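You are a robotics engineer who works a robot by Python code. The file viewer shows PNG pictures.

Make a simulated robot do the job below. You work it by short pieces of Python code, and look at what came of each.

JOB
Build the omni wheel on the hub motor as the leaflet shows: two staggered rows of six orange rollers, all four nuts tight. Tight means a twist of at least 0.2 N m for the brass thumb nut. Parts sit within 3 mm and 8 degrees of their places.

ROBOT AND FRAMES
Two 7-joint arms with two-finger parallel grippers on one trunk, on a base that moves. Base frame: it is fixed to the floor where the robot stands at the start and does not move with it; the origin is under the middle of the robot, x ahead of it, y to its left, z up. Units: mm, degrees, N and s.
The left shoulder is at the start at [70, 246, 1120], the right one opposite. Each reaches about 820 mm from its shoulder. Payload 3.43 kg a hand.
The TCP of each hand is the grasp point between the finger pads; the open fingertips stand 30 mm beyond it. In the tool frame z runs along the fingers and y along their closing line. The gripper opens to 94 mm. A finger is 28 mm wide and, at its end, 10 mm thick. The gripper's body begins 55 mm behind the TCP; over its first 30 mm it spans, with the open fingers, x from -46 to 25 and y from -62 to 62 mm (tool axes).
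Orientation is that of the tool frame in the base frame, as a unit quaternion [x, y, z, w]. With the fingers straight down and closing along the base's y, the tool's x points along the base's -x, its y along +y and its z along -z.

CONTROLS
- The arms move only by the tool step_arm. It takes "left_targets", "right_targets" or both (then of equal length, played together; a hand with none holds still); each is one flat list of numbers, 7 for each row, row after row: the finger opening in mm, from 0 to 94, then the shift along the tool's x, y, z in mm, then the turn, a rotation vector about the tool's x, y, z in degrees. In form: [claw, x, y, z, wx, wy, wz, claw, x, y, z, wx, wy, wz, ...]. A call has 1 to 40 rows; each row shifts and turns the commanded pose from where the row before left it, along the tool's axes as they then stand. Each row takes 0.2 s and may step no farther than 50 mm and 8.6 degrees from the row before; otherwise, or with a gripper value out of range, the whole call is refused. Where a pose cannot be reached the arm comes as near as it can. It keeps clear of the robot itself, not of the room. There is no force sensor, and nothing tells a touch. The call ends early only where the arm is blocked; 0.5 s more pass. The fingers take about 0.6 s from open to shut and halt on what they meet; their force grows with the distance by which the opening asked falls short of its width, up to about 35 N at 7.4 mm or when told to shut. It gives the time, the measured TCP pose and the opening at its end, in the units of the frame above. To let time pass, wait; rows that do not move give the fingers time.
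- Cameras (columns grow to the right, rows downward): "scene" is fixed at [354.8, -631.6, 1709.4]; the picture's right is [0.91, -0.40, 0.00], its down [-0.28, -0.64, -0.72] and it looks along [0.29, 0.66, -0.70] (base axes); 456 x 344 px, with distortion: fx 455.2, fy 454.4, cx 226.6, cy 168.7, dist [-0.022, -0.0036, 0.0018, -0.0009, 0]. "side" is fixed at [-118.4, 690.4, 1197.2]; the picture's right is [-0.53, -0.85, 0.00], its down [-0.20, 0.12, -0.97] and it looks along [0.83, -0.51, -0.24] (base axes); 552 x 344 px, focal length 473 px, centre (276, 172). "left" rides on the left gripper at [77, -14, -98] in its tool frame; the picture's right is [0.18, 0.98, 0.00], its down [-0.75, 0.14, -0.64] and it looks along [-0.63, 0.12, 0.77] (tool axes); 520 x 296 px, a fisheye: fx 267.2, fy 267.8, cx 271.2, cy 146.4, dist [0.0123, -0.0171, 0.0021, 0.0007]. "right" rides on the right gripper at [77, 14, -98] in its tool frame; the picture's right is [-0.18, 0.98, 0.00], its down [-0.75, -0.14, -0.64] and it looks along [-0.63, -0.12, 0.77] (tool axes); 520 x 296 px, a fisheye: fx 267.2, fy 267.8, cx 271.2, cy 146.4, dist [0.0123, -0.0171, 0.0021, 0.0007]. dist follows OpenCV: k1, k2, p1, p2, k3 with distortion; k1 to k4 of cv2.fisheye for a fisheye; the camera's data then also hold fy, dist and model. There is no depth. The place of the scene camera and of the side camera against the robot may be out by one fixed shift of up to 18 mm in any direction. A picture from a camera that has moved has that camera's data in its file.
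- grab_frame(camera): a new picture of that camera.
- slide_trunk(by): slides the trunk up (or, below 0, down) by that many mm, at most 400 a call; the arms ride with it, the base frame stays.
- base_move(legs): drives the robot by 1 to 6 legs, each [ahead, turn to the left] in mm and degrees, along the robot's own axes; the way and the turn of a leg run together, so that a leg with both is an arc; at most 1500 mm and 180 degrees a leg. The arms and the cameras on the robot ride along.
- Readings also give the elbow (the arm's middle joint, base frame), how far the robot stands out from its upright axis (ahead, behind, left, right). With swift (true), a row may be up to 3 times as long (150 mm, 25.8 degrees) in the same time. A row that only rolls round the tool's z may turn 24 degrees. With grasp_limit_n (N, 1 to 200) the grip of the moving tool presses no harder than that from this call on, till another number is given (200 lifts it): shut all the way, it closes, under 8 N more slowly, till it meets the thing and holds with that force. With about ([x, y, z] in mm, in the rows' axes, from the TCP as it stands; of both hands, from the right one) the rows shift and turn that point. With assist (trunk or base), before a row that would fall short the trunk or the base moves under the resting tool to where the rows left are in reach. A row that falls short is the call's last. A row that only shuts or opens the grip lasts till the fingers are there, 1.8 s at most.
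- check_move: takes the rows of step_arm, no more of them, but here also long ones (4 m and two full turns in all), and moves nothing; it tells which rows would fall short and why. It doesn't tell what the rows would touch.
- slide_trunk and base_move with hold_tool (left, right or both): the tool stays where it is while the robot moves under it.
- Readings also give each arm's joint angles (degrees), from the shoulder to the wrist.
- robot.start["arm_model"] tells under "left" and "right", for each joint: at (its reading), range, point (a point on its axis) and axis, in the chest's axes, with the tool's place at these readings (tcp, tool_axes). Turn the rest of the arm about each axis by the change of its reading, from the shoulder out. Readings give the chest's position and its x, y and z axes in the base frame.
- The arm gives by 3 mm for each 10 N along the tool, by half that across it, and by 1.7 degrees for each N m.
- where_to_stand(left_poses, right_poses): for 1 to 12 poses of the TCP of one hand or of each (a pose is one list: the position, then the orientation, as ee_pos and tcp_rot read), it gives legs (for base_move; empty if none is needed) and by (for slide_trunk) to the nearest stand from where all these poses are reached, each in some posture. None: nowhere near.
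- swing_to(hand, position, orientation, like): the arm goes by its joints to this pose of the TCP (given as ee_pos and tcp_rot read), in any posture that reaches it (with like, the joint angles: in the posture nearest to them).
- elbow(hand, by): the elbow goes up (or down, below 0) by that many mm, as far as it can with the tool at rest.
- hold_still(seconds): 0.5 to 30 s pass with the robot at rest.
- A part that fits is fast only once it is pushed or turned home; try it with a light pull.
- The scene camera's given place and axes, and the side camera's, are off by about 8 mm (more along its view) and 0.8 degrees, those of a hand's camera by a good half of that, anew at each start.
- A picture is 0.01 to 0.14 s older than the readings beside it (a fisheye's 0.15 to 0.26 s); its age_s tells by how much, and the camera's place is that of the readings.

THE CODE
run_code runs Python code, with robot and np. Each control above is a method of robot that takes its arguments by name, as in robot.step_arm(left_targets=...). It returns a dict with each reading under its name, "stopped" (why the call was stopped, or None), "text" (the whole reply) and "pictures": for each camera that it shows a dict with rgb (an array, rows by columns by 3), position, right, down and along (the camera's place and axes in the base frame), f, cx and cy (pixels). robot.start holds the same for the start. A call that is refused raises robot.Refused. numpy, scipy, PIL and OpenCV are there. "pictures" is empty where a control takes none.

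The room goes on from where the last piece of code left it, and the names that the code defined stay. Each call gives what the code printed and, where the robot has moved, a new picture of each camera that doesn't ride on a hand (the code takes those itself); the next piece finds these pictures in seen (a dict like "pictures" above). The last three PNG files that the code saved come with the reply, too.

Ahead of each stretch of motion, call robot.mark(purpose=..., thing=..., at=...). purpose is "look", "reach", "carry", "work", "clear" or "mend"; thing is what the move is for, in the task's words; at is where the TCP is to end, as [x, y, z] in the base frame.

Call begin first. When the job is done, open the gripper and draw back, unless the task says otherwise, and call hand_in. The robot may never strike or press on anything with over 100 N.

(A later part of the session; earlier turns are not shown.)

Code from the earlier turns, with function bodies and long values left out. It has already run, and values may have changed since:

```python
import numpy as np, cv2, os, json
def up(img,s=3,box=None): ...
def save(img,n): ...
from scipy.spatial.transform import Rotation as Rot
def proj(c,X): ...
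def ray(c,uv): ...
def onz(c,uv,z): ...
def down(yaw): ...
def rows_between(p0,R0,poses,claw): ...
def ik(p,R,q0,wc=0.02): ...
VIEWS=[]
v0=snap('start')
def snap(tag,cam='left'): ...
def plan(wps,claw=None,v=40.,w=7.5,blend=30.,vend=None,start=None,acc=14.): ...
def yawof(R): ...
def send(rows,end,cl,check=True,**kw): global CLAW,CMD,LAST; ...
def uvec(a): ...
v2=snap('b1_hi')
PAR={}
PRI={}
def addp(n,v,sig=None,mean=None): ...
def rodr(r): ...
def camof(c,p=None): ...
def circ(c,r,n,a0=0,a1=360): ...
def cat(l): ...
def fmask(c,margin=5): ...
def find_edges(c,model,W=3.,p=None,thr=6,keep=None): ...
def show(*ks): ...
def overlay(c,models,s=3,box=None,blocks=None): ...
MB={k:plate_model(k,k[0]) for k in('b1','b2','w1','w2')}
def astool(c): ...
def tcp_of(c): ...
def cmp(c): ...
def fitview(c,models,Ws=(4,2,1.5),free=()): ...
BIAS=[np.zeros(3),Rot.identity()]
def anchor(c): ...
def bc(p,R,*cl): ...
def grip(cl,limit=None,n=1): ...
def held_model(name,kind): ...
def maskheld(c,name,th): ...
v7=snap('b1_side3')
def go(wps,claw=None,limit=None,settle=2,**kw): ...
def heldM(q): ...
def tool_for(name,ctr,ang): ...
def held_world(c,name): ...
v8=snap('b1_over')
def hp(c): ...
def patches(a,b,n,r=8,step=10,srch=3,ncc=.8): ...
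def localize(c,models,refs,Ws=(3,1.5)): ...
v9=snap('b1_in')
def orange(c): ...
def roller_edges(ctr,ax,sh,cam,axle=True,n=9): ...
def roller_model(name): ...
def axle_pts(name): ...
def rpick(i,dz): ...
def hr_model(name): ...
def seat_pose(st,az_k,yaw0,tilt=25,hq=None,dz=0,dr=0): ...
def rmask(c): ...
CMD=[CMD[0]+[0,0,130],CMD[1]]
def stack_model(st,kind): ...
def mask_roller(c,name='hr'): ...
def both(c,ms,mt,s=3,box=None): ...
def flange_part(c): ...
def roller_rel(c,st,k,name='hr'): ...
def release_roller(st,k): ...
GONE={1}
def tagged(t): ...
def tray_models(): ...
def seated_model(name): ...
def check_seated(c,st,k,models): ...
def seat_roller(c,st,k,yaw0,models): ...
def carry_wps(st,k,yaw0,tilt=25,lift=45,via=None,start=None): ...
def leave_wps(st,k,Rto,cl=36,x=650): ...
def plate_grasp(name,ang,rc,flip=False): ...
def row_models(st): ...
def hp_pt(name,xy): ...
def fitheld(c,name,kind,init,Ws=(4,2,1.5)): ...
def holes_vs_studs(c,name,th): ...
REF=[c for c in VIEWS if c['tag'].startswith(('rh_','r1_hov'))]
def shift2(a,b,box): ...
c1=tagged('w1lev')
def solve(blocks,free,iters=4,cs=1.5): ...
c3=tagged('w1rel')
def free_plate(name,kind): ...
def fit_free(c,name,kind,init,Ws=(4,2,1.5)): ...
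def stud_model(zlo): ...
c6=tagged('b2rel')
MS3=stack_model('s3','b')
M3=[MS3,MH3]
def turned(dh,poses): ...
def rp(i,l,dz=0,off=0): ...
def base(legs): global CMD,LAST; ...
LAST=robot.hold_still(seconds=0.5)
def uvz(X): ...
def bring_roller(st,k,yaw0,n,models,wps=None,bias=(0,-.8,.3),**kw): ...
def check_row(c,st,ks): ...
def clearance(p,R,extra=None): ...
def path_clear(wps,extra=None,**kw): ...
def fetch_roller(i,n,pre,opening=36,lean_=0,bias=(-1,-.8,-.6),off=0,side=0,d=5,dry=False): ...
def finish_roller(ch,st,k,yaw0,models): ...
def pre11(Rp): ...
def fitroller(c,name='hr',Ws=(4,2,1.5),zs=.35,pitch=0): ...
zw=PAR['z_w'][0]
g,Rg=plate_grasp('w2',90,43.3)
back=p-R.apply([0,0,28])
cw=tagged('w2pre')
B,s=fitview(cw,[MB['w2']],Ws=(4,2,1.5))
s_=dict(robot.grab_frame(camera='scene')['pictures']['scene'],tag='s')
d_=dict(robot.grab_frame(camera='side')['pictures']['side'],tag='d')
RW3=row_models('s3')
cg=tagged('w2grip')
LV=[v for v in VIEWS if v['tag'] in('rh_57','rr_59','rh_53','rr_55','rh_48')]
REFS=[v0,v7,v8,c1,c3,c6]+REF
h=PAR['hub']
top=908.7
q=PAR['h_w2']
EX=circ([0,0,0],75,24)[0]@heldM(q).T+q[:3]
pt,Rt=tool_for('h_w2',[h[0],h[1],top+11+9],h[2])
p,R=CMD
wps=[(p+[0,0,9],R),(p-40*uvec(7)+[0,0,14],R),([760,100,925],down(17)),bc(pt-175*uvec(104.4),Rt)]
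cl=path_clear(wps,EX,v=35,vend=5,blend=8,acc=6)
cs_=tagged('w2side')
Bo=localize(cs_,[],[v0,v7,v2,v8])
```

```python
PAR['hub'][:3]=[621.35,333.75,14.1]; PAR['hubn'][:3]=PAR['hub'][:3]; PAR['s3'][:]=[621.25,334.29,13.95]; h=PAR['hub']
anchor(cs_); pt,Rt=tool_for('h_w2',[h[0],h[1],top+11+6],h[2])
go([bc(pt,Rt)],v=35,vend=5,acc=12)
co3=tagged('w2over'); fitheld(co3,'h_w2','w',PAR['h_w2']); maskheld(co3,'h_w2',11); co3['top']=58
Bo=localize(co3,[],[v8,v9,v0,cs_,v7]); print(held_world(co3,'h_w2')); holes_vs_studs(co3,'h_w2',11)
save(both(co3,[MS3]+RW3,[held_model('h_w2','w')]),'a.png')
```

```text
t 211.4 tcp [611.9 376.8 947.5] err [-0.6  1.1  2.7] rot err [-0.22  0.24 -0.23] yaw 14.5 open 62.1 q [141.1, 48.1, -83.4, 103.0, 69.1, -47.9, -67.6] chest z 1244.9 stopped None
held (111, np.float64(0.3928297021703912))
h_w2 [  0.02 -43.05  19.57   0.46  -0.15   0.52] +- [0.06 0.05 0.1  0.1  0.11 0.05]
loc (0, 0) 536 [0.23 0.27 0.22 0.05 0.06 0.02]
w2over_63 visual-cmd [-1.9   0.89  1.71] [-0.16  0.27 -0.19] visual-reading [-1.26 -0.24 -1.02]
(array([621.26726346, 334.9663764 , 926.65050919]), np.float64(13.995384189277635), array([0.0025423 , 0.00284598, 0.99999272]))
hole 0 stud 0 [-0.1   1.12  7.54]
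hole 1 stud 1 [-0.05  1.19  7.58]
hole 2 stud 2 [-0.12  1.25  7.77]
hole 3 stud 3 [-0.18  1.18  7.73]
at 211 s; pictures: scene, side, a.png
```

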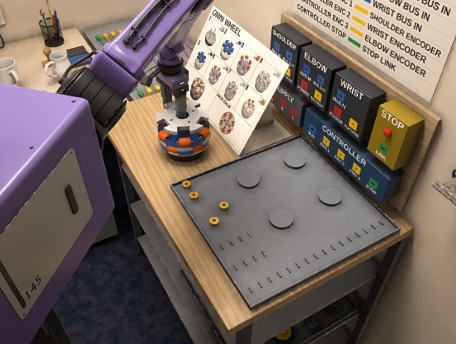

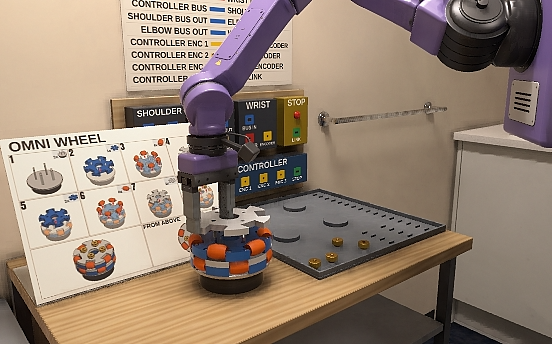

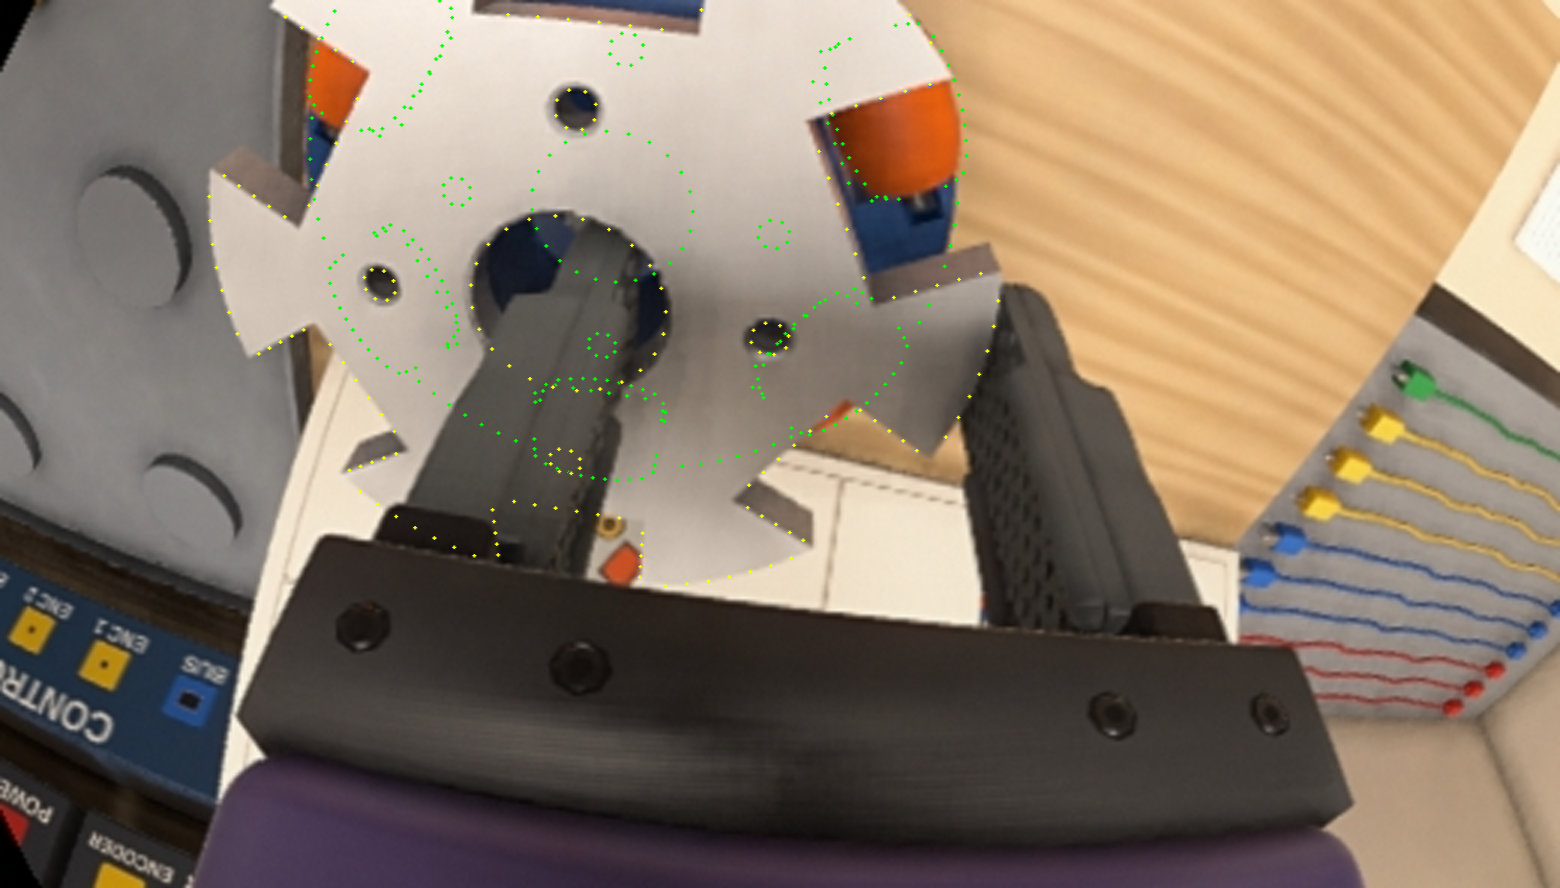

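```python
import inspect
anchor(co3); h=PAR['hub']; top=908.7
p1,R1_=tool_for('h_w2',[h[0],h[1],top+11+2.5],h[2]); p2,_=tool_for('h_w2',[h[0],h[1],top+11-6],h[2])
print(p1,p2,CMD[0],bc(p1,R1_)[0])
robot.mark(purpose='carry',thing='second white plate',at=[float(x) for x in tool_for('h_w2',[h[0],h[1],896.3],h[2])[0]])
go([bc(p1,R1_),bc(p2,R1_)],v=2.5,blend=.5)
c=tagged('w2a'); cw2a=c
fitheld(c,'h_w2','w',PAR['h_w2']); maskheld(c,'h_w2',11); c['top']=58; localize(c,[],[co3,v8,v9,v0]); print(held_world(c,'h_w2')); holes_vs_studs(c,'h_w2',11)
save(up(c['rgb'],2),'w2a.png') if False else None
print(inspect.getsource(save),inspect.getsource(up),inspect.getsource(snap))
```

```text
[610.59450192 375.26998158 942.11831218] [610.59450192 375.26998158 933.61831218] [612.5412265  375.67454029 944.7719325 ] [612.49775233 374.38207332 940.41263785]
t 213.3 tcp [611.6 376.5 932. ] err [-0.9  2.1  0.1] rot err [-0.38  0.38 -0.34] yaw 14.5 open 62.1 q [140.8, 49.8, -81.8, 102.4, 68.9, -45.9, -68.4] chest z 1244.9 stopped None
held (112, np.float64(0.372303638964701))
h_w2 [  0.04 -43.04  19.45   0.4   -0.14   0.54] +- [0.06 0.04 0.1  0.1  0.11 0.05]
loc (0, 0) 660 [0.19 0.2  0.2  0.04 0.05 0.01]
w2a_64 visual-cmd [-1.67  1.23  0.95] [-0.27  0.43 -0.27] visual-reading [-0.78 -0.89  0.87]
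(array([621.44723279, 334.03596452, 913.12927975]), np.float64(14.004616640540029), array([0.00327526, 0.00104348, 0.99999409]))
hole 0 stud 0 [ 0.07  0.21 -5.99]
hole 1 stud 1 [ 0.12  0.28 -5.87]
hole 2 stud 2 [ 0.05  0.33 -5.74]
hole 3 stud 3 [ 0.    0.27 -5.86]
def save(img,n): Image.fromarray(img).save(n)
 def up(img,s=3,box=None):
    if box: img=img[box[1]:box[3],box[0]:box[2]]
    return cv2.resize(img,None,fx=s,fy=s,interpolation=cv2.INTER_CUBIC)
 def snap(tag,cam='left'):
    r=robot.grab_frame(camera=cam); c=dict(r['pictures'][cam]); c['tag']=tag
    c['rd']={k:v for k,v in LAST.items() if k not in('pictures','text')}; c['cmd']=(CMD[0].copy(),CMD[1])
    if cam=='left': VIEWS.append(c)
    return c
at 213 s; pictures: scene, side
```

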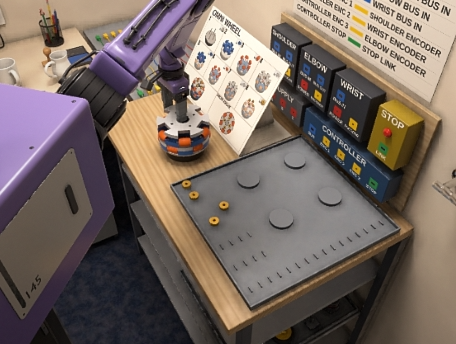

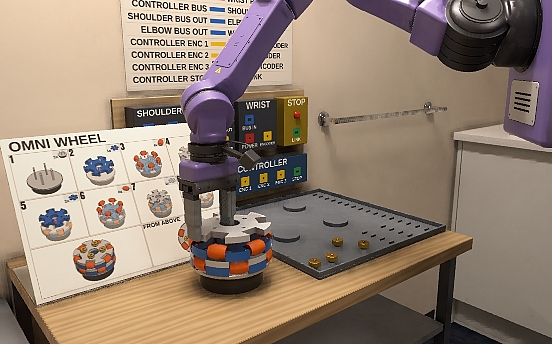

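```python
anchor(cw2a)
p3,R1_=tool_for('h_w2',[h[0],h[1],896.3+0.3],h[2])
go([bc(p3,R1_)],v=5,acc=3,vend=1.5)
c=tagged('w2b'); cw2b=c
old=PAR['h_w2'].copy()
fitheld(c,'h_w2','w',PAR['h_w2']); maskheld(c,'h_w2',11); c['top']=58; localize(c,[],[cw2a,co3,v8,v9,v0]); print(held_world(c,'h_w2')); print(PAR['h_w2']-old)
save(up(c['rgb'],2),'w2b.png')
d=robot.grab_frame(camera='side')['pictures']['side']; save(up(d['rgb'],5,(170,190,300,305)),'w2b_side.png')
```

```text
t 214.8 tcp [610.6 375.9 917.3] err [-1.7  1.8  1.9] rot err [-0.18  0.37 -0.2 ] yaw 14.7 open 62.1 q [140.6, 52.1, -80.1, 101.4, 69.0, -43.4, -69.5] chest z 1244.9 stopped None
held (105, np.float64(0.29098993936300666))
h_w2 [  0.06 -43.06  19.34   0.32  -0.05   0.5 ] +- [0.06 0.04 0.1  0.1  0.11 0.05]
loc (0, 0) 865 [0.16 0.15 0.18 0.04 0.05 0.01]
w2b_65 visual-cmd [-1.22  1.14  1.63] [-0.19  0.46 -0.24] visual-reading [ 0.45 -0.7  -0.28]
(array([621.8040461 , 333.67251242, 897.31746729]), np.float64(14.168257556661159), array([ 0.00236652, -0.00234108,  0.99999446]))
[ 0.01720146 -0.01800759 -0.10092889 -0.08053095  0.0836743  -0.03341958]
at 215 s; pictures: scene, side, w2b.png, w2b_side.png
```

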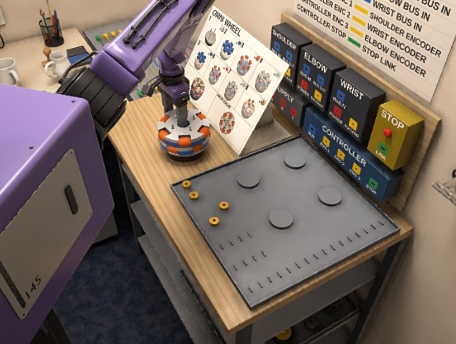

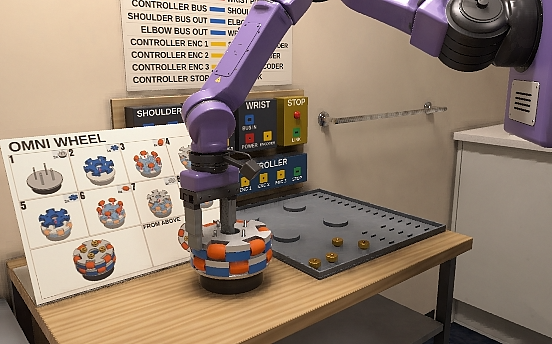

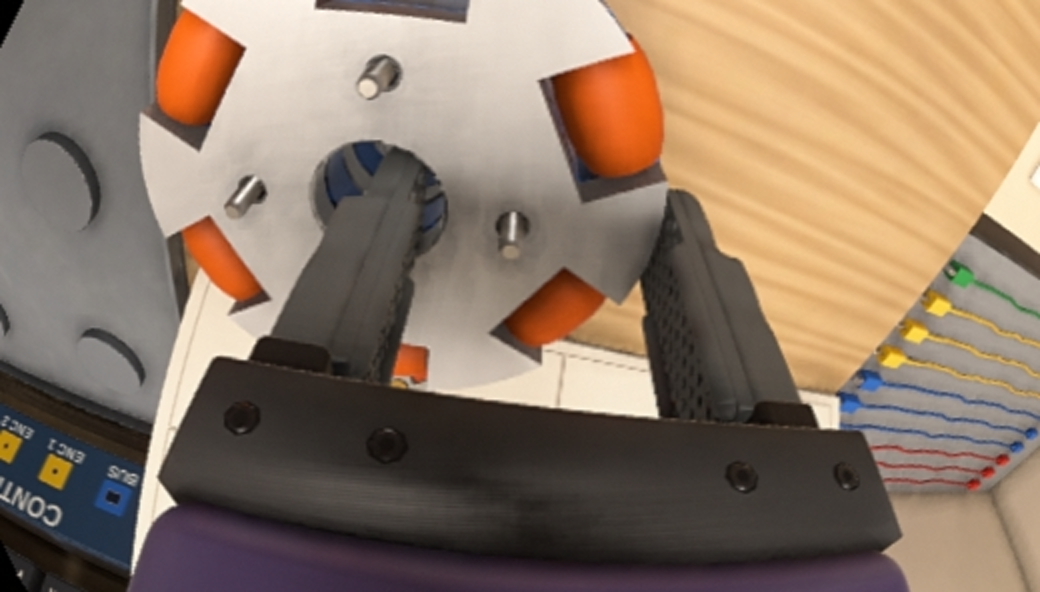

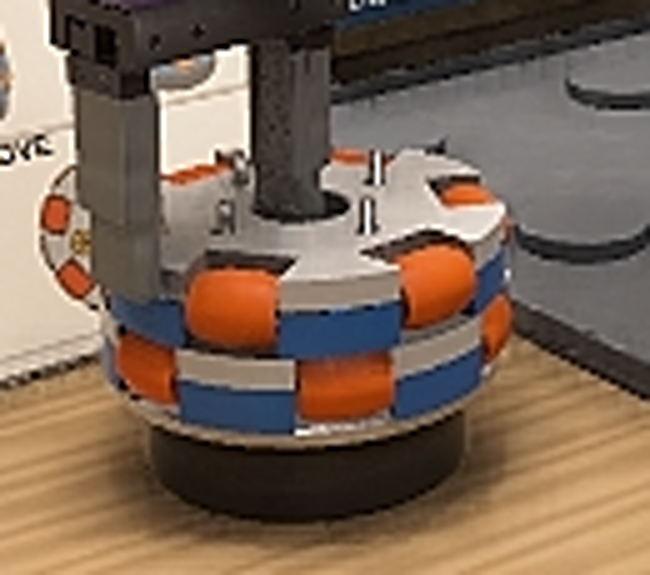

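```python
go([(CMD[0]-[0,0,1.0],CMD[1])],v=2,settle=0)
robot.mark(purpose='clear',thing='second white plate',at=[float(x) for x in CMD[0]])
send([[72,0,0,0,0,0,0]]*2,CMD,72,check=False)
c=tagged('w2c'); cw2c=c
save(up(c['rgb'],2),'w2c.png')
```

```text
t 215.3 tcp [610.3 376.  917.1] err [-2.   1.9  2.7] rot err [-0.17  0.26 -0.09] yaw 14.8 open 62.1 q [140.8, 52.2, -80.3, 101.4, 69.1, -43.5, -69.6] chest z 1244.9 stopped None
t 216.6 tcp [611.8 376.7 916.4] err [-0.5  2.6  2. ] rot err [-0.04  0.16  0.02] yaw 14.9 open 72.4 q [140.9, 52.2, -80.3, 101.5, 69.2, -43.1, -70.0] chest z 1244.9 stopped None
at 217 s; pictures: scene, side, w2c.png
```

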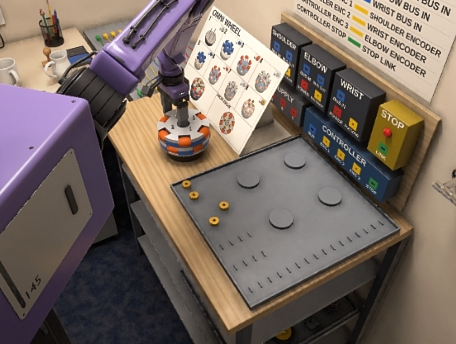

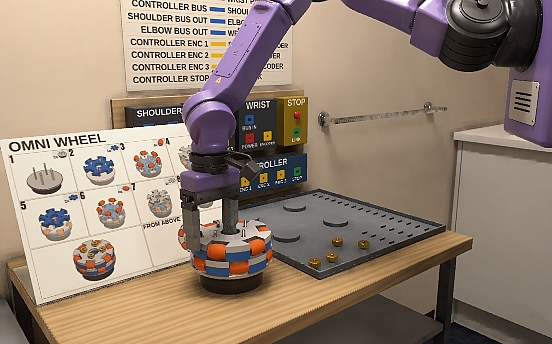

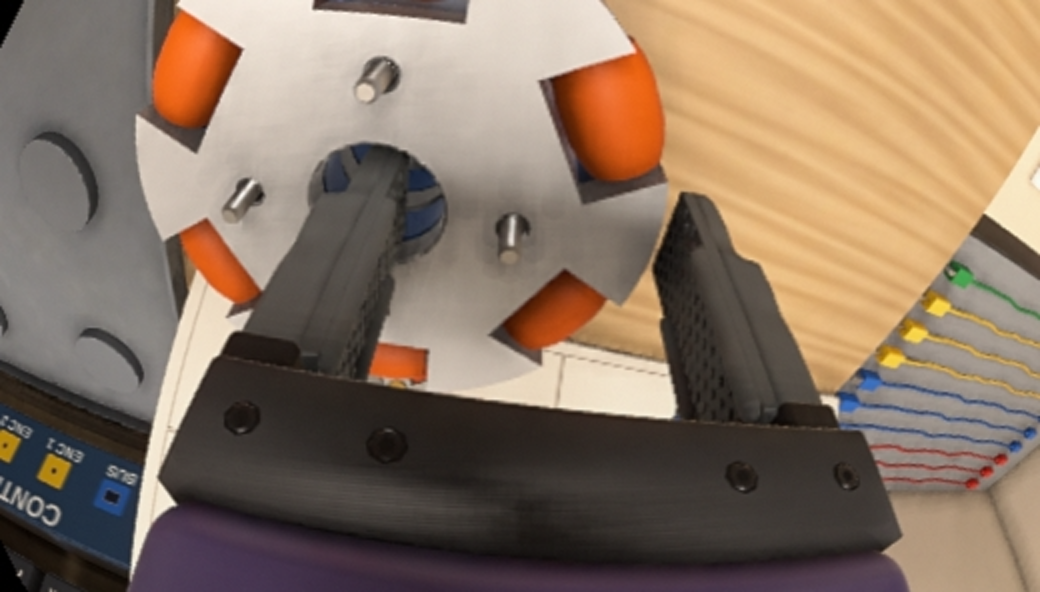

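```python
c=cw2c; maskheld(c,'h_w2',11); c['top']=58; localize(c,[],[cw2b,cw2a,co3,v8,v9,v0])
c['mask']=fmask(c)
fit_free(c,'s4','w',[h[0],h[1],14,896.4,0,0])
print([ (v['tag'],tcp_of(v)[0].round(0)) for v in VIEWS])
for n in ['n1','n2','n3','n4']: print(n,PAR[n])
print([k for k in PAR if not k.startswith('v_')])
```

```text
loc (0, 0) 988 [0.16 0.15 0.17 0.04 0.05 0.01]
w2c_66 visual-cmd [-1.63  1.2   1.25] [-0.06  0.17 -0.09] visual-reading [-1.16 -1.44 -0.76]
(96, np.float64(0.3212436688035246))
s4 [621.43 333.78  14.21 897.11  -0.23  -0.08] +- [0.06 0.04 0.05 0.09 0.09 0.13]
[('start', array([ 530.,  260., 1062.])), ('afterbase', array([ 756., -110., 1061.])), ('b1_hi', array([693., 151., 965.])), ('b1_lo', array([724., 162., 877.])), ('b1_grip', array([726., 163., 848.])), ('b1_side', array([659., 204., 949.])), ('b1_side2', array([655., 206., 950.])), ('b1_side3', array([655., 207., 950.])), ('b1_over', array([614., 361., 946.])), ('b1_in', array([613., 363., 936.])), ('b1_down', array([615., 362., 874.])), ('r1_pre', array([598., -44., 873.])), ('r1_grip', array([597., -42., 845.])), ('r1_hov', array([567., 278., 890.])), ('r1_in', array([568., 279., 879.])), ('r1_rel', array([567., 279., 877.])), ('rp_1', array([ 607., -110.,  844.])), ('rh_2', array([546., 352., 890.])), ('ri_3', array([550., 351., 881.])), ('rr_4', array([548., 351., 879.])), ('rp_5', array([ 614., -176.,  844.])), ('rh_6', array([602., 408., 892.])), ('ri_7', array([603., 405., 880.])), ('rr_8', array([603., 407., 879.])), ('rp_9', array([ 659., -103.,  844.])), ('rh_10', array([676., 388., 891.])), ('ri_11', array([675., 386., 881.])), ('rr_12', array([676., 386., 880.])), ('rp_13', array([ 666., -169.,  842.])), ('rh_14', array([694., 312., 889.])), ('ri_15', array([693., 311., 880.])), ('rr_16',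 array([694., 311., 879.])), ('rp_17', array([ 718., -163.,  844.])), ('rh_18', array([640., 257., 892.])), ('ri_19', array([640., 260., 880.])), ('rr_20', array([641., 257., 878.])), ('w1pre_21', array([850., 155., 868.])), ('w1grip_22', array([851., 158., 847.])), ('w1over_23', array([591., 364., 943.])), ('w1lev_24', array([588., 367., 934.])), ('w1down_25', array([588., 367., 891.])), ('w1rel_26', array([587., 367., 891.])), ('b2pre_27', array([750.,   7., 872.])), ('b2grip_28', array([749.,   5., 849.])), ('b2over_29', array([598., 355., 949.])), ('b2in_30', array([599., 356., 937.])), ('b2down_31', array([599., 356., 903.])), ('b2rel_32', array([599., 356., 903.])), ('rp_33', array([650., -37., 843.])), ('rh_34', array([546., 314., 918.])), ('ri_35', array([550., 314., 908.])), ('rr_36', array([548., 313., 906.])), ('rp_37', array([ 771., -157.,  843.])), ('rh_38', array([601., 259., 918.])), ('ri_39', array([602., 261., 909.])), ('rr_40', array([602., 261., 907.])), ('rp_41', array([ 821., -152.,  846.])), ('rh_42', array([566., 390., 919.])), ('ri_43', array([569., 386., 907.])), ('rr_44', array([570., 385., 906.])), ('rp_45', array([ 872., -146.,  846.])), ('r10grip_46', array([ 872., -143.,  841.])), ('r10grip_47', array([ 872., -143.,  844.])), ('rh_48', array([641., 411., 921.])), ('ri_49', array([641., 405., 908.])), ('rr_50', array([641., 405., 906.])), ('rr_51', array([645., 415., 929.])), ('rp_52', array([ 922., -139.,  844.])), ('rh_53', array([696., 353., 919.])), ('ri_54', array([694., 352., 909.])), ('rr_55', array([696., 353., 907.])), ('rp_56', array([ 970., -142.,  842.])), ('rh_57', array([668., 274., 922.])), ('ri_58', array([669., 276., 907.])), ('rr_59', array([668., 276., 906.])), ('w2pre_60', array([896.,  37., 870.])), ('w2grip_61', array([900.,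  36., 847.])), ('w2side_62', array([654., 205., 949.])), ('w2over_63', array([611., 377., 946.])), ('w2a_64', array([611., 376., 933.])), ('w2b_65', array([611., 375., 917.])), ('w2c_66', array([611., 375., 916.]))]
n1 [572.19844468 177.40772315]
n2 [577.34088255 131.35805059]
n3 [636.96401384  67.87186117]
n4 [594.73204943  29.75784701]
['he', 'cam_scene', 'cam_side', 'b1', 'b2', 'w1', 'w2', 'z_b', 'z_w', 'sh_b', 'sh_w', 'hub', 'sh_hub', 'sh_nut', 'n1', 'n2', 'n3', 'n4', 'fing', 'screws', 'h_b1', 'pl_table', 'pl_leaf', 'pl_ctrl', 'h_tmp', 'sh_r', 'z_r', 'r0', 'r1', 'r2', 'r3', 'r4', 'r5', 'r6', 'r7', 'r8', 'r9', 'r10', 'r11', 'hr', 's1', 'z_s1', 'rs', 'h_w1', 's2', 'hubn', 'rs_', 'h_b2', 's3f', 's3', 'z_s3', 'h_w2', 's4']
at 217 s; pictures: none, as the robot has not moved
```

```python
print(PAR['sh_nut'])
tiles=[]
for v in VIEWS:
    for n in ['n1','n2','n3','n4']:
        P=np.array([PAR[n][0],PAR[n][1],815.])
        d=P-v['position']; 
        if d@v['along']<20: continue
        uv=proj(v,P[None])[0]
        dist=np.linalg.norm(d)
        if 25<uv[0]<495 and 25<uv[1]<270 and dist<260:
            m=fmask(v)
            if m[int(uv[1]),int(uv[0])]: continue
            el=np.degrees(np.arcsin(-d[2]/dist))
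            tiles.append((dist,el,v['tag'],n,uv,v))
tiles.sort(key=lambda t:t[0])
for t in tiles: print(round(t[0]),round(t[1]),t[2],t[3],t[4].round())
ims=[]
for t in tiles[:20]:
    u,v_=t[4]; r=int(267*24/t[0]); 
    im=cv2.getRectSubPix(t[5]['rgb'],(2*r,2*r),(float(u),float(v_))); im=cv2.resize(im,(260,260),interpolation=cv2.INTER_CUBIC)
    cv2.putText(im,'%s %s %d'%(t[2],t[3],t[1]),(2,14),0,.45,(255,255,0),1); ims.append(im)
while len(ims)%5: ims.append(np.zeros_like(ims[0]))
save(np.vstack([np.hstack(ims[i:i+5]) for i in range(0,len(ims),5)]),'nuts.png')
d=robot.grab_frame(camera='side')['pictures']['side']; save(up(d['rgb'],10,(295,228,385,278)),'nuts_side.png')
```

```text
[820.2021914   3.3      ]
191 66 rr_40 n1 [93. 65.]
193 66 ri_39 n1 [95. 63.]
201 67 rh_38 n1 [96. 58.]
211 56 rr_40 n2 [42. 98.]
212 57 ri_39 n2 [45. 95.]
219 58 rh_38 n2 [47. 89.]
219 46 r1_hov n1 [138. 166.]
at 217 s; pictures: nuts.png, nuts_side.png
```

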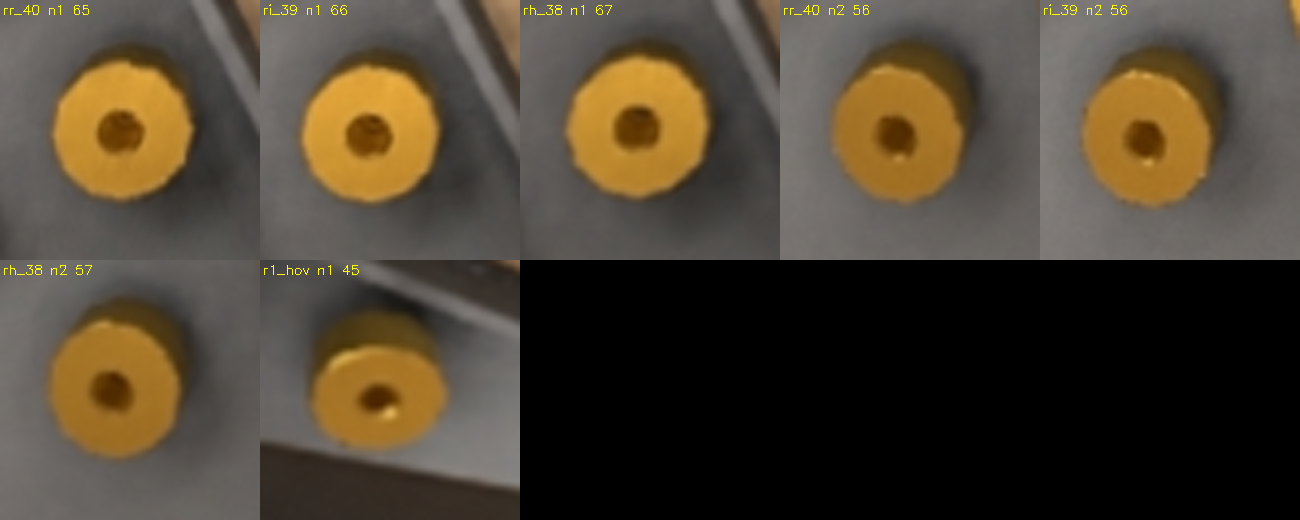

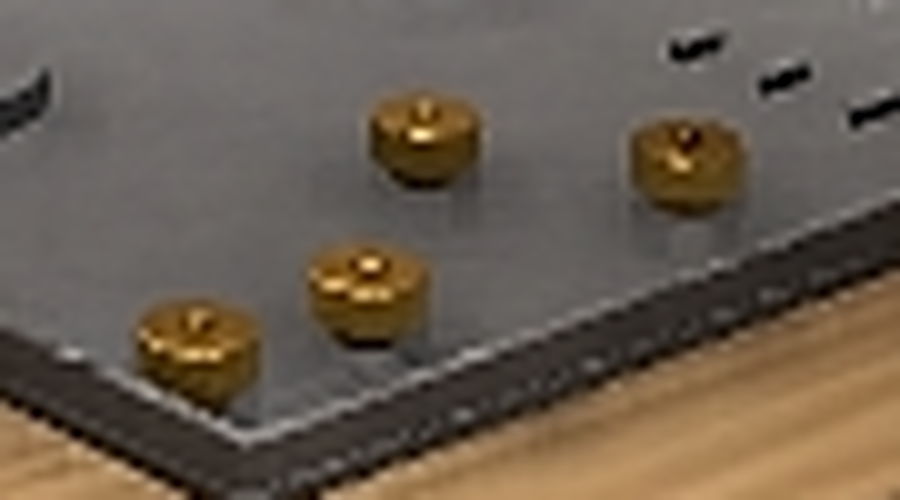

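```python
A=np.array(LAST['chest axes']).T; cp=np.array(LAST['chest position'])
def ikw(p,R,q0=None):
    q0=np.array(LAST['left_joint angles']) if q0 is None else q0
    A=np.array(LAST['chest axes']).T; cp=np.array(LAST['chest position'])
    return ik(A.T@(np.array(p,float)-cp),Rot.from_matrix(A.T)*R,q0)
ST=[np.array([PAR['s4'][0],PAR['s4'][1],0])+36*uvec(14.15+90*k) for k in range(4)]
print(ST)
for n in ['n1','n2','n3','n4']:
    for z in (840,880,940):
        q,e=ikw([*PAR[n],z],down(97)); print(n,z,q.round(0),round(e,2))
for k in range(4):
    q,e=ikw([*ST[k][:2],940],down(90)); print('stud',k,q.round(0),round(e,2), [clearance(np.array([*ST[k][:2],930]),down(y))[0] for y in range(0,360,30)])
for n in ['n1','n2','n3','n4']:
    poses=[(CMD[0]+[0,0,50],CMD[1]),([610,230,960],down(60)),([*PAR[n],880],down(97)),([*PAR[n],840],down(97)),([*PAR[n],880],down(97)),([610,220,960],down(170)),([*ST[0][:2],955],down(245))]
    print(n,robot.check_move(left_targets=rows_between(CMD[0],CMD[1],poses,40))['text'][:400])
```

```text
[array([656.333096  , 342.58279415,   0.        ]), array([612.62476362, 368.68991351,   0.        ]), array([586.51764427, 324.98158113,   0.        ]), array([630.22597664, 298.87446178,   0.        ])]
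n1 840 [133.  47. -51. 128. 128. -19. -48.] 0.03
n1 880 [143.  41. -58. 133. 115. -17. -37.] 0.02
n1 940 [143.  26. -64. 140.  92. -26.  -7.] 0.02
n2 840 [163.  60. -60. 131.  34.  18.  18.] 0.07
n2 880 [138.  35. -48. 137. 128. -18. -41.] 0.03
n2 940 [146.  22. -56. 143.  96. -20.  -7.] 0.03
n3 840 [147.  57. -33. 125.  63.  21.   1.] 0.04
n3 880 [148.  43. -36. 130.  77.  11.  -0.] 0.06
n3 940 [138.  10. -42. 136.  83. -25.  28.] 0.03
n4 840 [148.  64. -29. 133.  46.  35.  11.] 0.04
n4 880 [153.  51. -33. 138.  54.  27.  15.] 0.05
n4 940 [146.  14. -33. 144.  89.  -9.  15.] 3.67
stud 0 [131.  43. -74. 102.  74. -50.  14.] 0.02 [np.float64(105.5), np.float64(100.3), np.float64(93.8), np.float64(94.5), np.float64(93.2), np.float64(92.1), np.float64(88.3), np.float64(96.2), np.float64(93.8), np.float64(94.5), np.float64(93.2), np.float64(96.0)]
stud 1 [135.  47. -80. 104.  76. -50.   5.] 0.01 [np.float64(139.8), np.float64(134.5), np.float64(128.0), np.float64(128.7), np.float64(127.4), np.float64(126.3), np.float64(122.5), np.float64(130.4), np.float64(128.0), np.float64(128.7), np.float64(127.4), np.float64(130.3)]
stud 2 [138.  42. -80. 116.  79. -44.  -3.] 0.01 [np.float64(167.2), np.float64(162.0), np.float64(155.4), np.float64(156.2), np.float64(154.9), np.float64(153.8), np.float64(149.9), np.float64(157.8), np.float64(155.4), np.float64(156.2), np.float64(154.9), np.float64(157.7)]
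stud 3 [134.  37. -73. 114.  77. -44.   6.] 0.02 [np.float64(133.0), np.float64(127.8), np.float64(121.2), np.float64(121.9), np.float64(120.7), np.float64(119.6), np.float64(115.7), np.float64(123.6), np.float64(121.2), np.float64(121.9), np.float64(120.7), np.float64(123.5)]
n1 every row is in reach
n2 every row is in reach
n3 every row is in reach
n4 every row is in reach
at 217 s; pictures: scene, side
```

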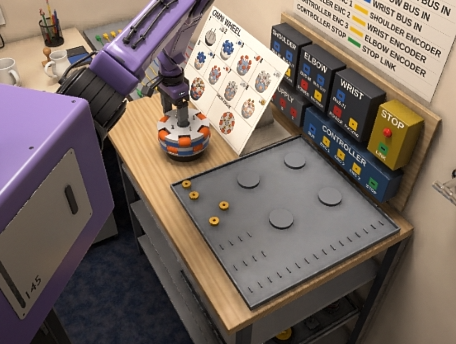

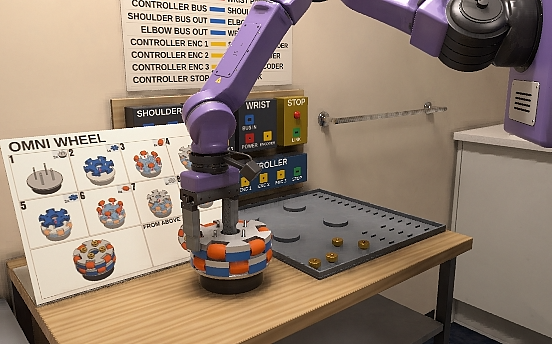

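```python
for dh in (15,25,35,45):
    print('dh',dh)
    for n,z in [('n1',840),('n2',840),('n3',840),('n4',840),('n4',900)]:
        (p,R),=turned(dh,[([*PAR[n],z],down(97))]); q,e=ikw(p,R); print('  ',n,z,q.round(0),round(e,2))
    for k in (0,2):
        (p,R),=turned(dh,[([*ST[k][:2],935],down(90))]); q,e=ikw(p,R); print('   stud',k,q.round(0),round(e,2))
print(LAST['text'])
```

```text
dh 15
   n1 840 [145.  57. -31. 126.  62.  21. -11.] 0.04
   n2 840 [140.  59. -20. 127.  58.  30.  -9.] 0.03
   n3 840 [123.  24. -10. 118. 115.   5. -22.] 0.01
   n4 840 [122.  36.   2. 125.  65.  25.  13.] 0.04
   n4 900 [135.  13.  -9. 132. 119.   4. -16.] 0.02
   stud 0 [122.  25. -56. 102.  73. -49.  23.] 0.02
   stud 2 [130.  25. -58. 117.  76. -40.   6.] 0.02
dh 25
   n1 840 [127.  36. -12. 121.  79.  12. -11.] 0.04
   n2 840 [124.  32.  -5. 122.  76.  15.  -2.] 0.04
   n3 840 [118.  23.   5. 110. 109.  20. -27.] 0.07
   n4 840 [120.   5.   2. 117. 118.   6. -14.] 0.02
   n4 900 [132.  13.   5. 124. 117.  16. -22.] 0.01
   stud 0 [118.  12. -48.  99.  73. -51.  31.] 0.02
   stud 2 [125.  12. -48. 115.  75. -41.  15.] 0.02
dh 35
   n1 840 [121.  23.  -2. 114. 111.  13. -37.] 0.01
   n2 840 [119.  15.   2. 114. 113.  12. -31.] 0.01
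   n3 840 [114.  12.  13. 101. 122.  25. -41.] 0.02
   n4 840 [115.   9.  17. 108. 105.  24. -19.] 0.09
   n4 900 [127.   8.  16. 115. 121.  25. -32.] 0.01
   stud 0 [116.   2. -41.  92.  68. -52.  41.] 0.02
   stud 2 [124.   2. -38. 109.  69. -42.  27.] 0.02
dh 45
   n1 840 [116.  16.  10. 106. 117.  22. -49.] 0.02
   n2 840 [115.  10.  13. 105. 118.  22. -43.] 0.02
   n3 840 [109.   4.  21.  90. 123.  34. -50.] 0.02
   n4 840 [111.   0.  23.  98. 115.  30. -33.] 0.02
   n4 900 [121.   3.  25. 105. 119.  34. -39.] 0.02
   stud 0 [114.  -5. -33.  82.  62. -55.  52.] 0.03
   stud 2 [123.  -6. -29. 101.  61. -43.  39.] 0.03
clock: 216.6
left_ee_pos: [611.8, 376.7, 916.4]
left_tcp_rot: [-0.13, 0.992, 0.005, 0.001]
left_opening: 72.4
left_joint angles: [140.9, 52.2, -80.3, 101.5, 69.2, -43.1, -70.0]
left_elbow: [611.1, 154.4, 1358.7]
right_ee_pos: [197.2, -811.6, 1221.4]
right_tcp_rot: [0.331, 0.944, 0.0, 0.001]
right_opening: 94.2
right_joint angles: [153.8, 6.1, -41.0, 85.0, 37.8, -84.8, -19.4]
right_elbow: [148.4, -488.2, 1490.0]
left joints allow a turn about the tool's z of: [120.0, -240.0]
trunk travel left (down, up): [-825.0, 15.0]
robot x, y, heading: [167.1, -121.8, -38.5]
stands out: [508.0, 272.0, 723.0, 580.0]
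chest position: [165.8, -121.5, 1244.9]
chest axes: [[0.7804, -0.6252, -0.0001], [0.6252, 0.7804, 0.0], [0.0, -0.0001, 1.0]]
at 217 s; pictures: none, as the robot has not moved
```

```python
anchor(cw2c)
n='n1'; yawp=97.
wps=[(CMD[0]+[0,0,44],CMD[1],72),([595,255,957],down(65),50),bc([*PAR[n],900],down(yawp),40),bc([*PAR[n],866],down(yawp),40)]
rows,end,cl=plan(wps,blend=14); print(len(rows))
robot.mark(purpose='reach',thing='first brass thumb nut',at=[float(PAR[n][0]),float(PAR[n][1]),840.])
go(wps,blend=14)
c=tagged('n1pre'); cn1=c; save(up(c['rgb'],2),'n1pre.png')
```

```text
15
t 220.2 tcp [571.9 178.2 868.1] err [-1.9  2.   3.3] rot err [ 0.09  0.34 -0.12] yaw 97.0 open 40.1 q [135.1, 40.6, -54.2, 131.8, 117.6, -21.9, -34.2] chest z 1244.5 stopped None
at 220 s; pictures: scene, side, n1pre.png
```

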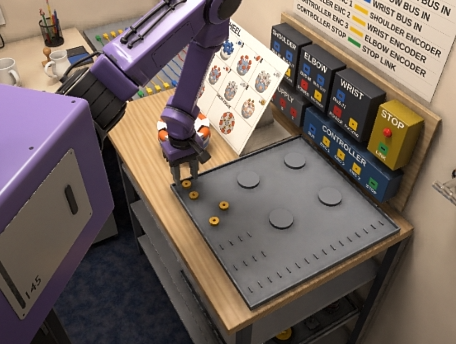

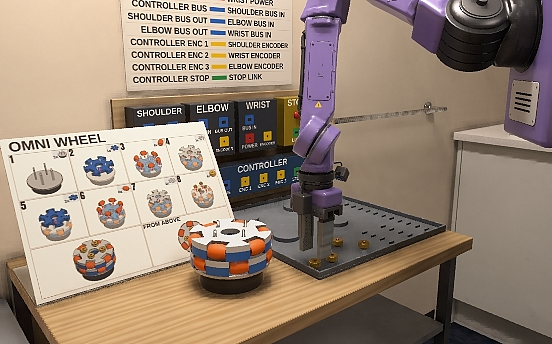

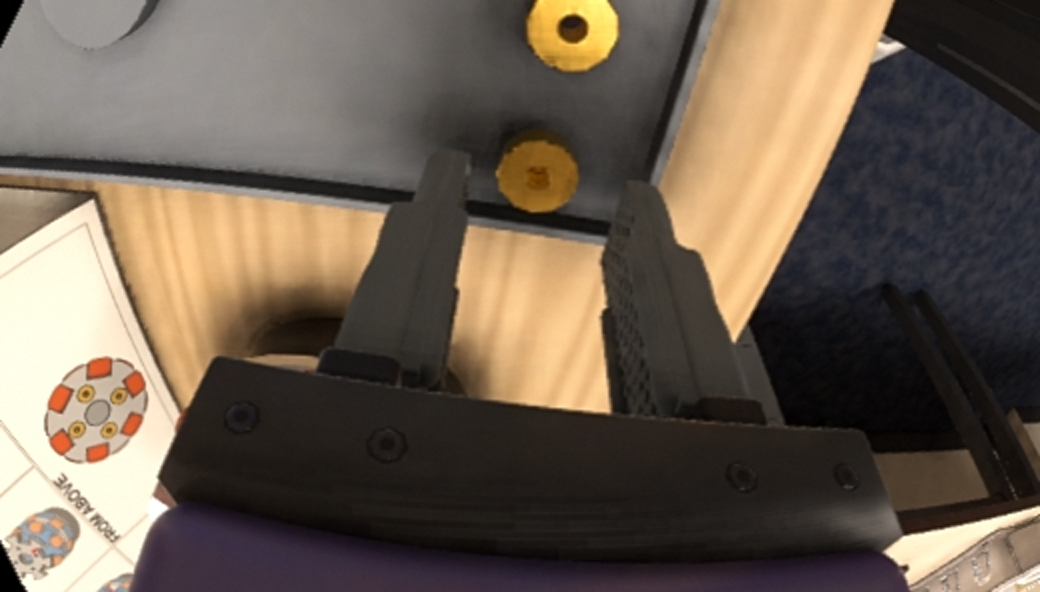

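```python
V={v['tag']:v for v in VIEWS}
c=cn1; c['mask']=fmask(c); c['mask'][:, 335:]=1; c['top']=58
localize(c,[],[cw2c,co3,v8,v9,v0,V['rr_40'],V['rh_38'],V['r1_hov']])
def gon(R_,ph,n=3):
    l=[]
    for k in range(12):
        a,b=R_*uvec(ph+30*k-15),R_*uvec(ph+30*k+15); t=(b-a)/np.linalg.norm(b-a)
        for f in ((.5,) if n==1 else np.linspace(.22,.78,n)): l.append((a+f*(b-a),t))
    return np.array([x[0] for x in l]),np.array([x[1] for x in l])
addp('shn',[13.,3.8,10.],[1,1,3]); addp('zn',[820.2],[3])
def nut_model(name,hole=True,low=False):
    def f(p,cam):
        q=p[name]; o=np.array([q[0],q[1],p['zn'][0]]); X,T=gon(p['shn'][0],q[2]); l=[(X+o,T)]
        if hole: l.append(circ(o,p['shn'][1],12))
        return cat(l)
    return f
for n in ['n1','n2','n3','n4']: addp('N'+n[1],[*PAR[n],0],[3,3,30])
def ortho(c,o,half=22,s=10):
    g=(np.arange(2*half*s)+.5)/s-half; X,Y=np.meshgrid(g,-g); P=np.stack([X+o[0],Y+o[1],0*X+o[2]],-1).reshape(-1,3)
    uv=proj(camof(c),P).reshape(2*half*s,2*half*s,2).astype(np.float32); return cv2.remap(c['rgb'],uv[...,0],uv[...,1],cv2.INTER_CUBIC)
save(np.vstack([np.hstack([ortho(v,[*PAR[n],820.2],20,8) for v in (cn1,V['rr_40'],V['rh_38'],V['r1_hov'])]) for n in ('n1','n2')]),'o.png')
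```

```text
loc (0, 0) 100 [0.28 0.23 0.26 0.06 0.05 0.05]
n1pre_67 visual-cmd [-2.29  0.33  2.09] [-0.13  0.42 -0.16] visual-reading [-0.36 -1.66 -1.25]
at 220 s; pictures: o.png
```

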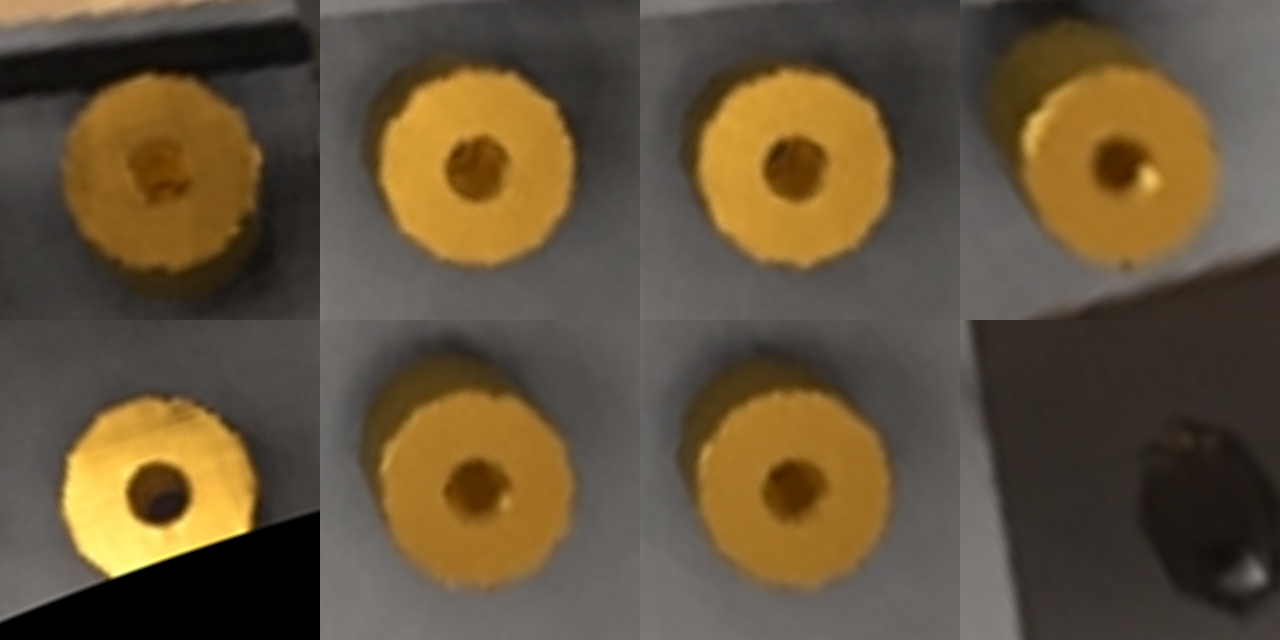

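```python
cn1['mask']=fmask(cn1)
PAR['shn'][:]=[12.5,4,10]
PAR['N1'][:2]=[572.2,176.5]; PAR['N2'][:2]=[577.2,130.2]
vs=[cn1,V['rr_40'],V['ri_39'],V['rh_38']]
def phase_of(c,name,z=None,R0=12.2):
    q=PAR[name]; z=PAR['zn'][0] if z is None else z
    B=find_edges(c,lambda p,cam:circ([q[0],q[1],z],R0,96),2.)
    cam=camof(c); X=np.array([onz(cam,e,z) for e in B['e']]).reshape(-1,3)[:,:2]-q[:2]
    a=np.arctan2(X[:,1],X[:,0]); r=np.linalg.norm(X,axis=1); w=np.ones(len(r))
    M=np.c_[np.ones(len(a)),np.cos(a),np.sin(a),np.cos(2*a),np.sin(2*a),np.cos(12*a),np.sin(12*a)]
    for _ in range(5):
        x=np.linalg.lstsq(M*w[:,None],r*w,rcond=None)[0]; e=r-M@x; w=1/np.sqrt(1+(e/.15)**2)
    return x[:3].round(2),round(np.hypot(x[5],x[6]),2),round((np.degrees(np.arctan2(x[6],x[5]))/12+15)%30,1)
for nm in('N1','N2'):
    for v in vs: print(nm,v['tag'],phase_of(v,nm))
```

```text
N1 n1pre_67 (array([12.25,  0.09, -0.64]), np.float64(0.11), np.float64(22.2))
N1 rr_40 (array([12.06, -0.25,  0.03]), np.float64(0.13), np.float64(23.0))
N1 ri_39 (array([12.02, -0.19, -0.01]), np.float64(0.1), np.float64(24.3))
N1 rh_38 (array([12.01, -0.53, -0.02]), np.float64(0.14), np.float64(21.2))
N2 n1pre_67 (array([12.  ,  0.04, -0.74]), np.float64(0.07), np.float64(22.4))
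N2 rr_40 (array([12.05, -0.25,  0.04]), np.float64(0.13), np.float64(20.0))
N2 ri_39 (array([12.08, -0.2 ,  0.05]), np.float64(0.08), np.float64(19.5))
N2 rh_38 (array([12.02, -0.56,  0.17]), np.float64(0.09), np.float64(22.8))
at 220 s; pictures: none, as the robot has not moved
```

```python
for k in '1234': PAR['N'+k][2]=22; PRI['N'+k][0][2]=22
PAR['shn'][:]=[12.4,4,10]; PRI['shn'][0][:]=[12.4,4,10]
for W in (2.5,1.5,1.5):
    B=[find_edges(v,nut_model(nm),W) for nm in('N1','N2') for v in vs]; s=solve(B,['N1','N2','zn','shn'],3)
print(s); 
for n in ['N1','N2','zn','shn']: show(n)
# head thickness from lower edge
def low_model(name):
    def f(p,cam):
        q=p[name]; d=cam['position'][:2]-q[:2]; a=np.degrees(np.arctan2(d[1],d[0])); return circ([q[0],q[1],p['zn'][0]-p['shn'][2]],12.2,8,a-45,a+45)
    return f
for v in vs+[V['r1_hov']]:
    for t0 in (8,10):
        PAR['shn'][2]=t0; keep=PAR['shn'].copy(); B=find_edges(v,low_model('N1'),2.); 
        cam=camof(v); out=[]
        for e in B['e']:
            d=ray(cam,[e])[0]; o=cam['position']; a=d[:2]@d[:2]; b=d[:2]@(o[:2]-PAR['N1'][:2]); cc=np.sum((o[:2]-PAR['N1'][:2])**2)-12.2**2
            if b*b-a*cc>0: out.append(PAR['zn'][0]-(o+d*(-b-np.sqrt(b*b-a*cc))/a)[2])
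        print(v['tag'],t0,np.round(out,1))
```

```text
(371, np.float64(0.32121257086429467))
N1 [572.15 176.23  23.04] +- [0.03 0.03 0.99]
N2 [577.14 129.77  21.38] +- [0.03 0.04 1.11]
zn [819.41] +- [0.06]
shn [12.42  4.   10.  ] +- [0.02 0.03 3.  ]
n1pre_67 8 [10.5 10.3  9.9 10.1  9.8 10.1  8.8  9.4]
n1pre_67 10 [10.  10.3  9.7  9.8  9.8  9.8  9.4  9.3]
rr_40 8 [3.8 8.6 8.8 9.8 9.1 9.4 9.4 9.4]
rr_40 10 [9.8 8.7 9.  9.8 9.1 9.4 9.3 8.9]
ri_39 8 [3.9 6.9 8.6 9.3 8.2 8.9 8.9 9. ]
ri_39 10 [8.4 7.3 8.9 9.3 8.2 8.8 9.2 8.8]
rh_38 8 [ 8.4 10.1  9.5 10.6]
rh_38 10 [ 9.3  7.8  9.7 10.1  9.5 10.6 10.4  9.9]
r1_hov 8 [9.  8.8 8.1 8.7 8.2 8.2 8.1 7.6]
r1_hov 10 [9.1 8.6 8.1 8.7 8.2 8.2 8.2 7.8]
at 220 s; pictures: none, as the robot has not moved
```

```python
PAR['shn'][2]=9.3
anchor(cn1)
tgt=np.r_[PAR['N1'][:2],839.7]
go([bc(tgt,down(97),35)],v=12,acc=6,vend=2)
c=tagged('n1at'); cn1b=c
def nut_in_tool(c,name,z=None):
    # nut axis in the tool frame, from the picture alone (top face at known world height)
    addp('tmpN',PAR[name].copy(),[3,3,10])
    for W in (4,2,1.5):
        B=find_edges(c,nut_model('tmpN'),W); s=solve([B],['tmpN'],3)
    p,R=tcp_of(c); o=np.r_[PAR['tmpN'][:2],PAR['zn'][0]]
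    return R.inv().apply(o-p),s
c['mask']=fmask(c,2); c['top']=58
m=c['mask'].copy(); c['mask'][:,335:]=1
localize(c,[nut_model('N1'),nut_model('N2')],[cn1,cw2c,v8,v9,v0]); c['mask']=m
print(tcp_of(c)[0],tgt,nut_in_tool(c,'N1'))
save(overlay(c,[nut_model('N1'),nut_model('N2')],4,(180,0,380,170)),'n1at.png')
```

```text
t 221.7 tcp [573.5 178.2 839.1] err [-0.9  2.3  1.5] rot err [-0.13  0.42 -0.1 ] yaw 97.1 open 35.8 q [128.1, 43.9, -48.5, 128.1, 125.3, -23.7, -39.0] chest z 1245.3 stopped None
loc (48, np.float64(0.7856940380564867)) 143 [0.12 0.1  0.17 0.05 0.04 0.02]
n1at_68 visual-cmd [-2.09  0.03  2.38] [-0.14  0.43 -0.15] visual-reading [-1.15 -2.27  0.88]
[572.35339809 175.93475856 839.98441572] [572.14595542 176.22877241 839.7       ] (array([-0.6987241 ,  0.06969555, 20.57677467]), (47, np.float64(0.4105889407821676)))
at 222 s; pictures: scene, side, n1at.png
```

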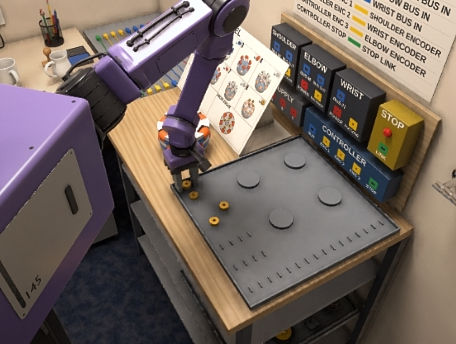

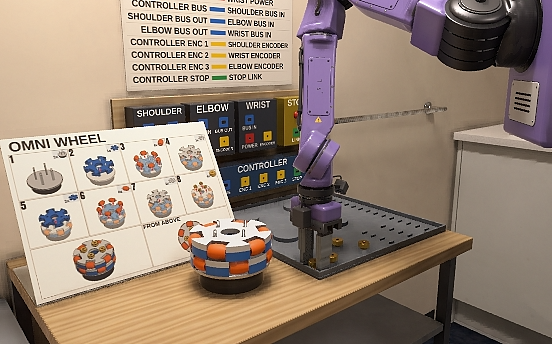

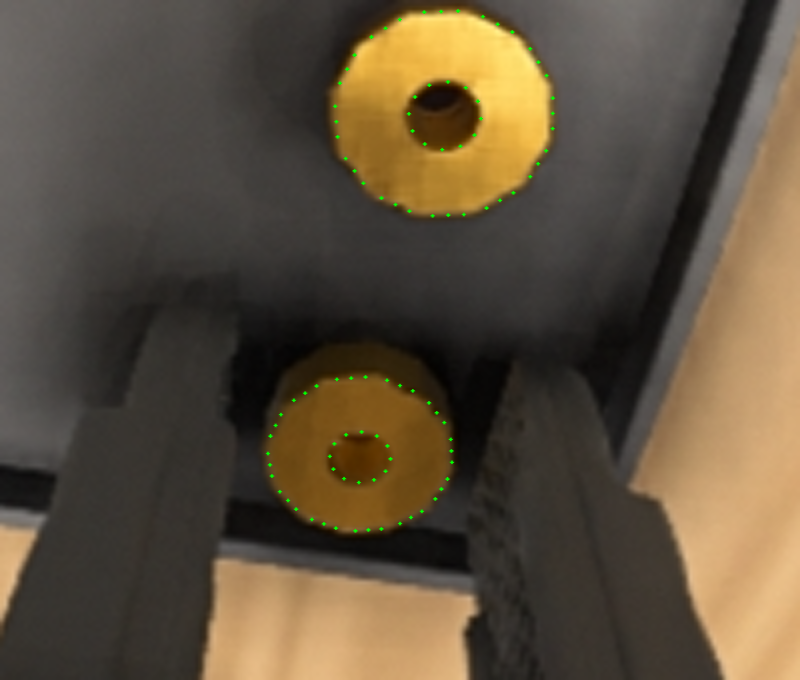

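```python
e=(CMD[0]+CMD[1].apply([-.4,0,0]),CMD[1])
send([[35,-.4,0,0,0,0,0],[0,0,0,0,0,0,0]],e,0,check=False,grasp_limit_n=20)
c=tagged('n1grip'); cn1g=c
def held_nut(name):
    def f(p,cam):
        q=p[name]; X,T=gon(p['shn'][0],q[3]); X2,T2=circ([0,0,0],p['shn'][1],12); M=rodr([q[4],q[5],0])
        return np.r_[X,X2]@M.T+q[:3],np.r_[T,T2]@M.T
    return f
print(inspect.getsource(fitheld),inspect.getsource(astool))
save(up(c['rgb'],5,(200,40,360,170)),'n1g.png')
```

```text
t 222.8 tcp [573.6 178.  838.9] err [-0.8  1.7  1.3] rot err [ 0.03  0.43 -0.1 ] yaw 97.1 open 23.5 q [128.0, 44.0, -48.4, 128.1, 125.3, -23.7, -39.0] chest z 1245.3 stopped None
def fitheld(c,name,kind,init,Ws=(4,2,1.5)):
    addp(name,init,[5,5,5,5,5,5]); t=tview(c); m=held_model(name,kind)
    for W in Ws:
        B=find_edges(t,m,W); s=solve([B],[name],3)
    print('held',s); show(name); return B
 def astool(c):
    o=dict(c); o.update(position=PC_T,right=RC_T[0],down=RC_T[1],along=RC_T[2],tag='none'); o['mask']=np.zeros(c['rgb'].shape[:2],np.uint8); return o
at 223 s; pictures: scene, side, n1g.png
```

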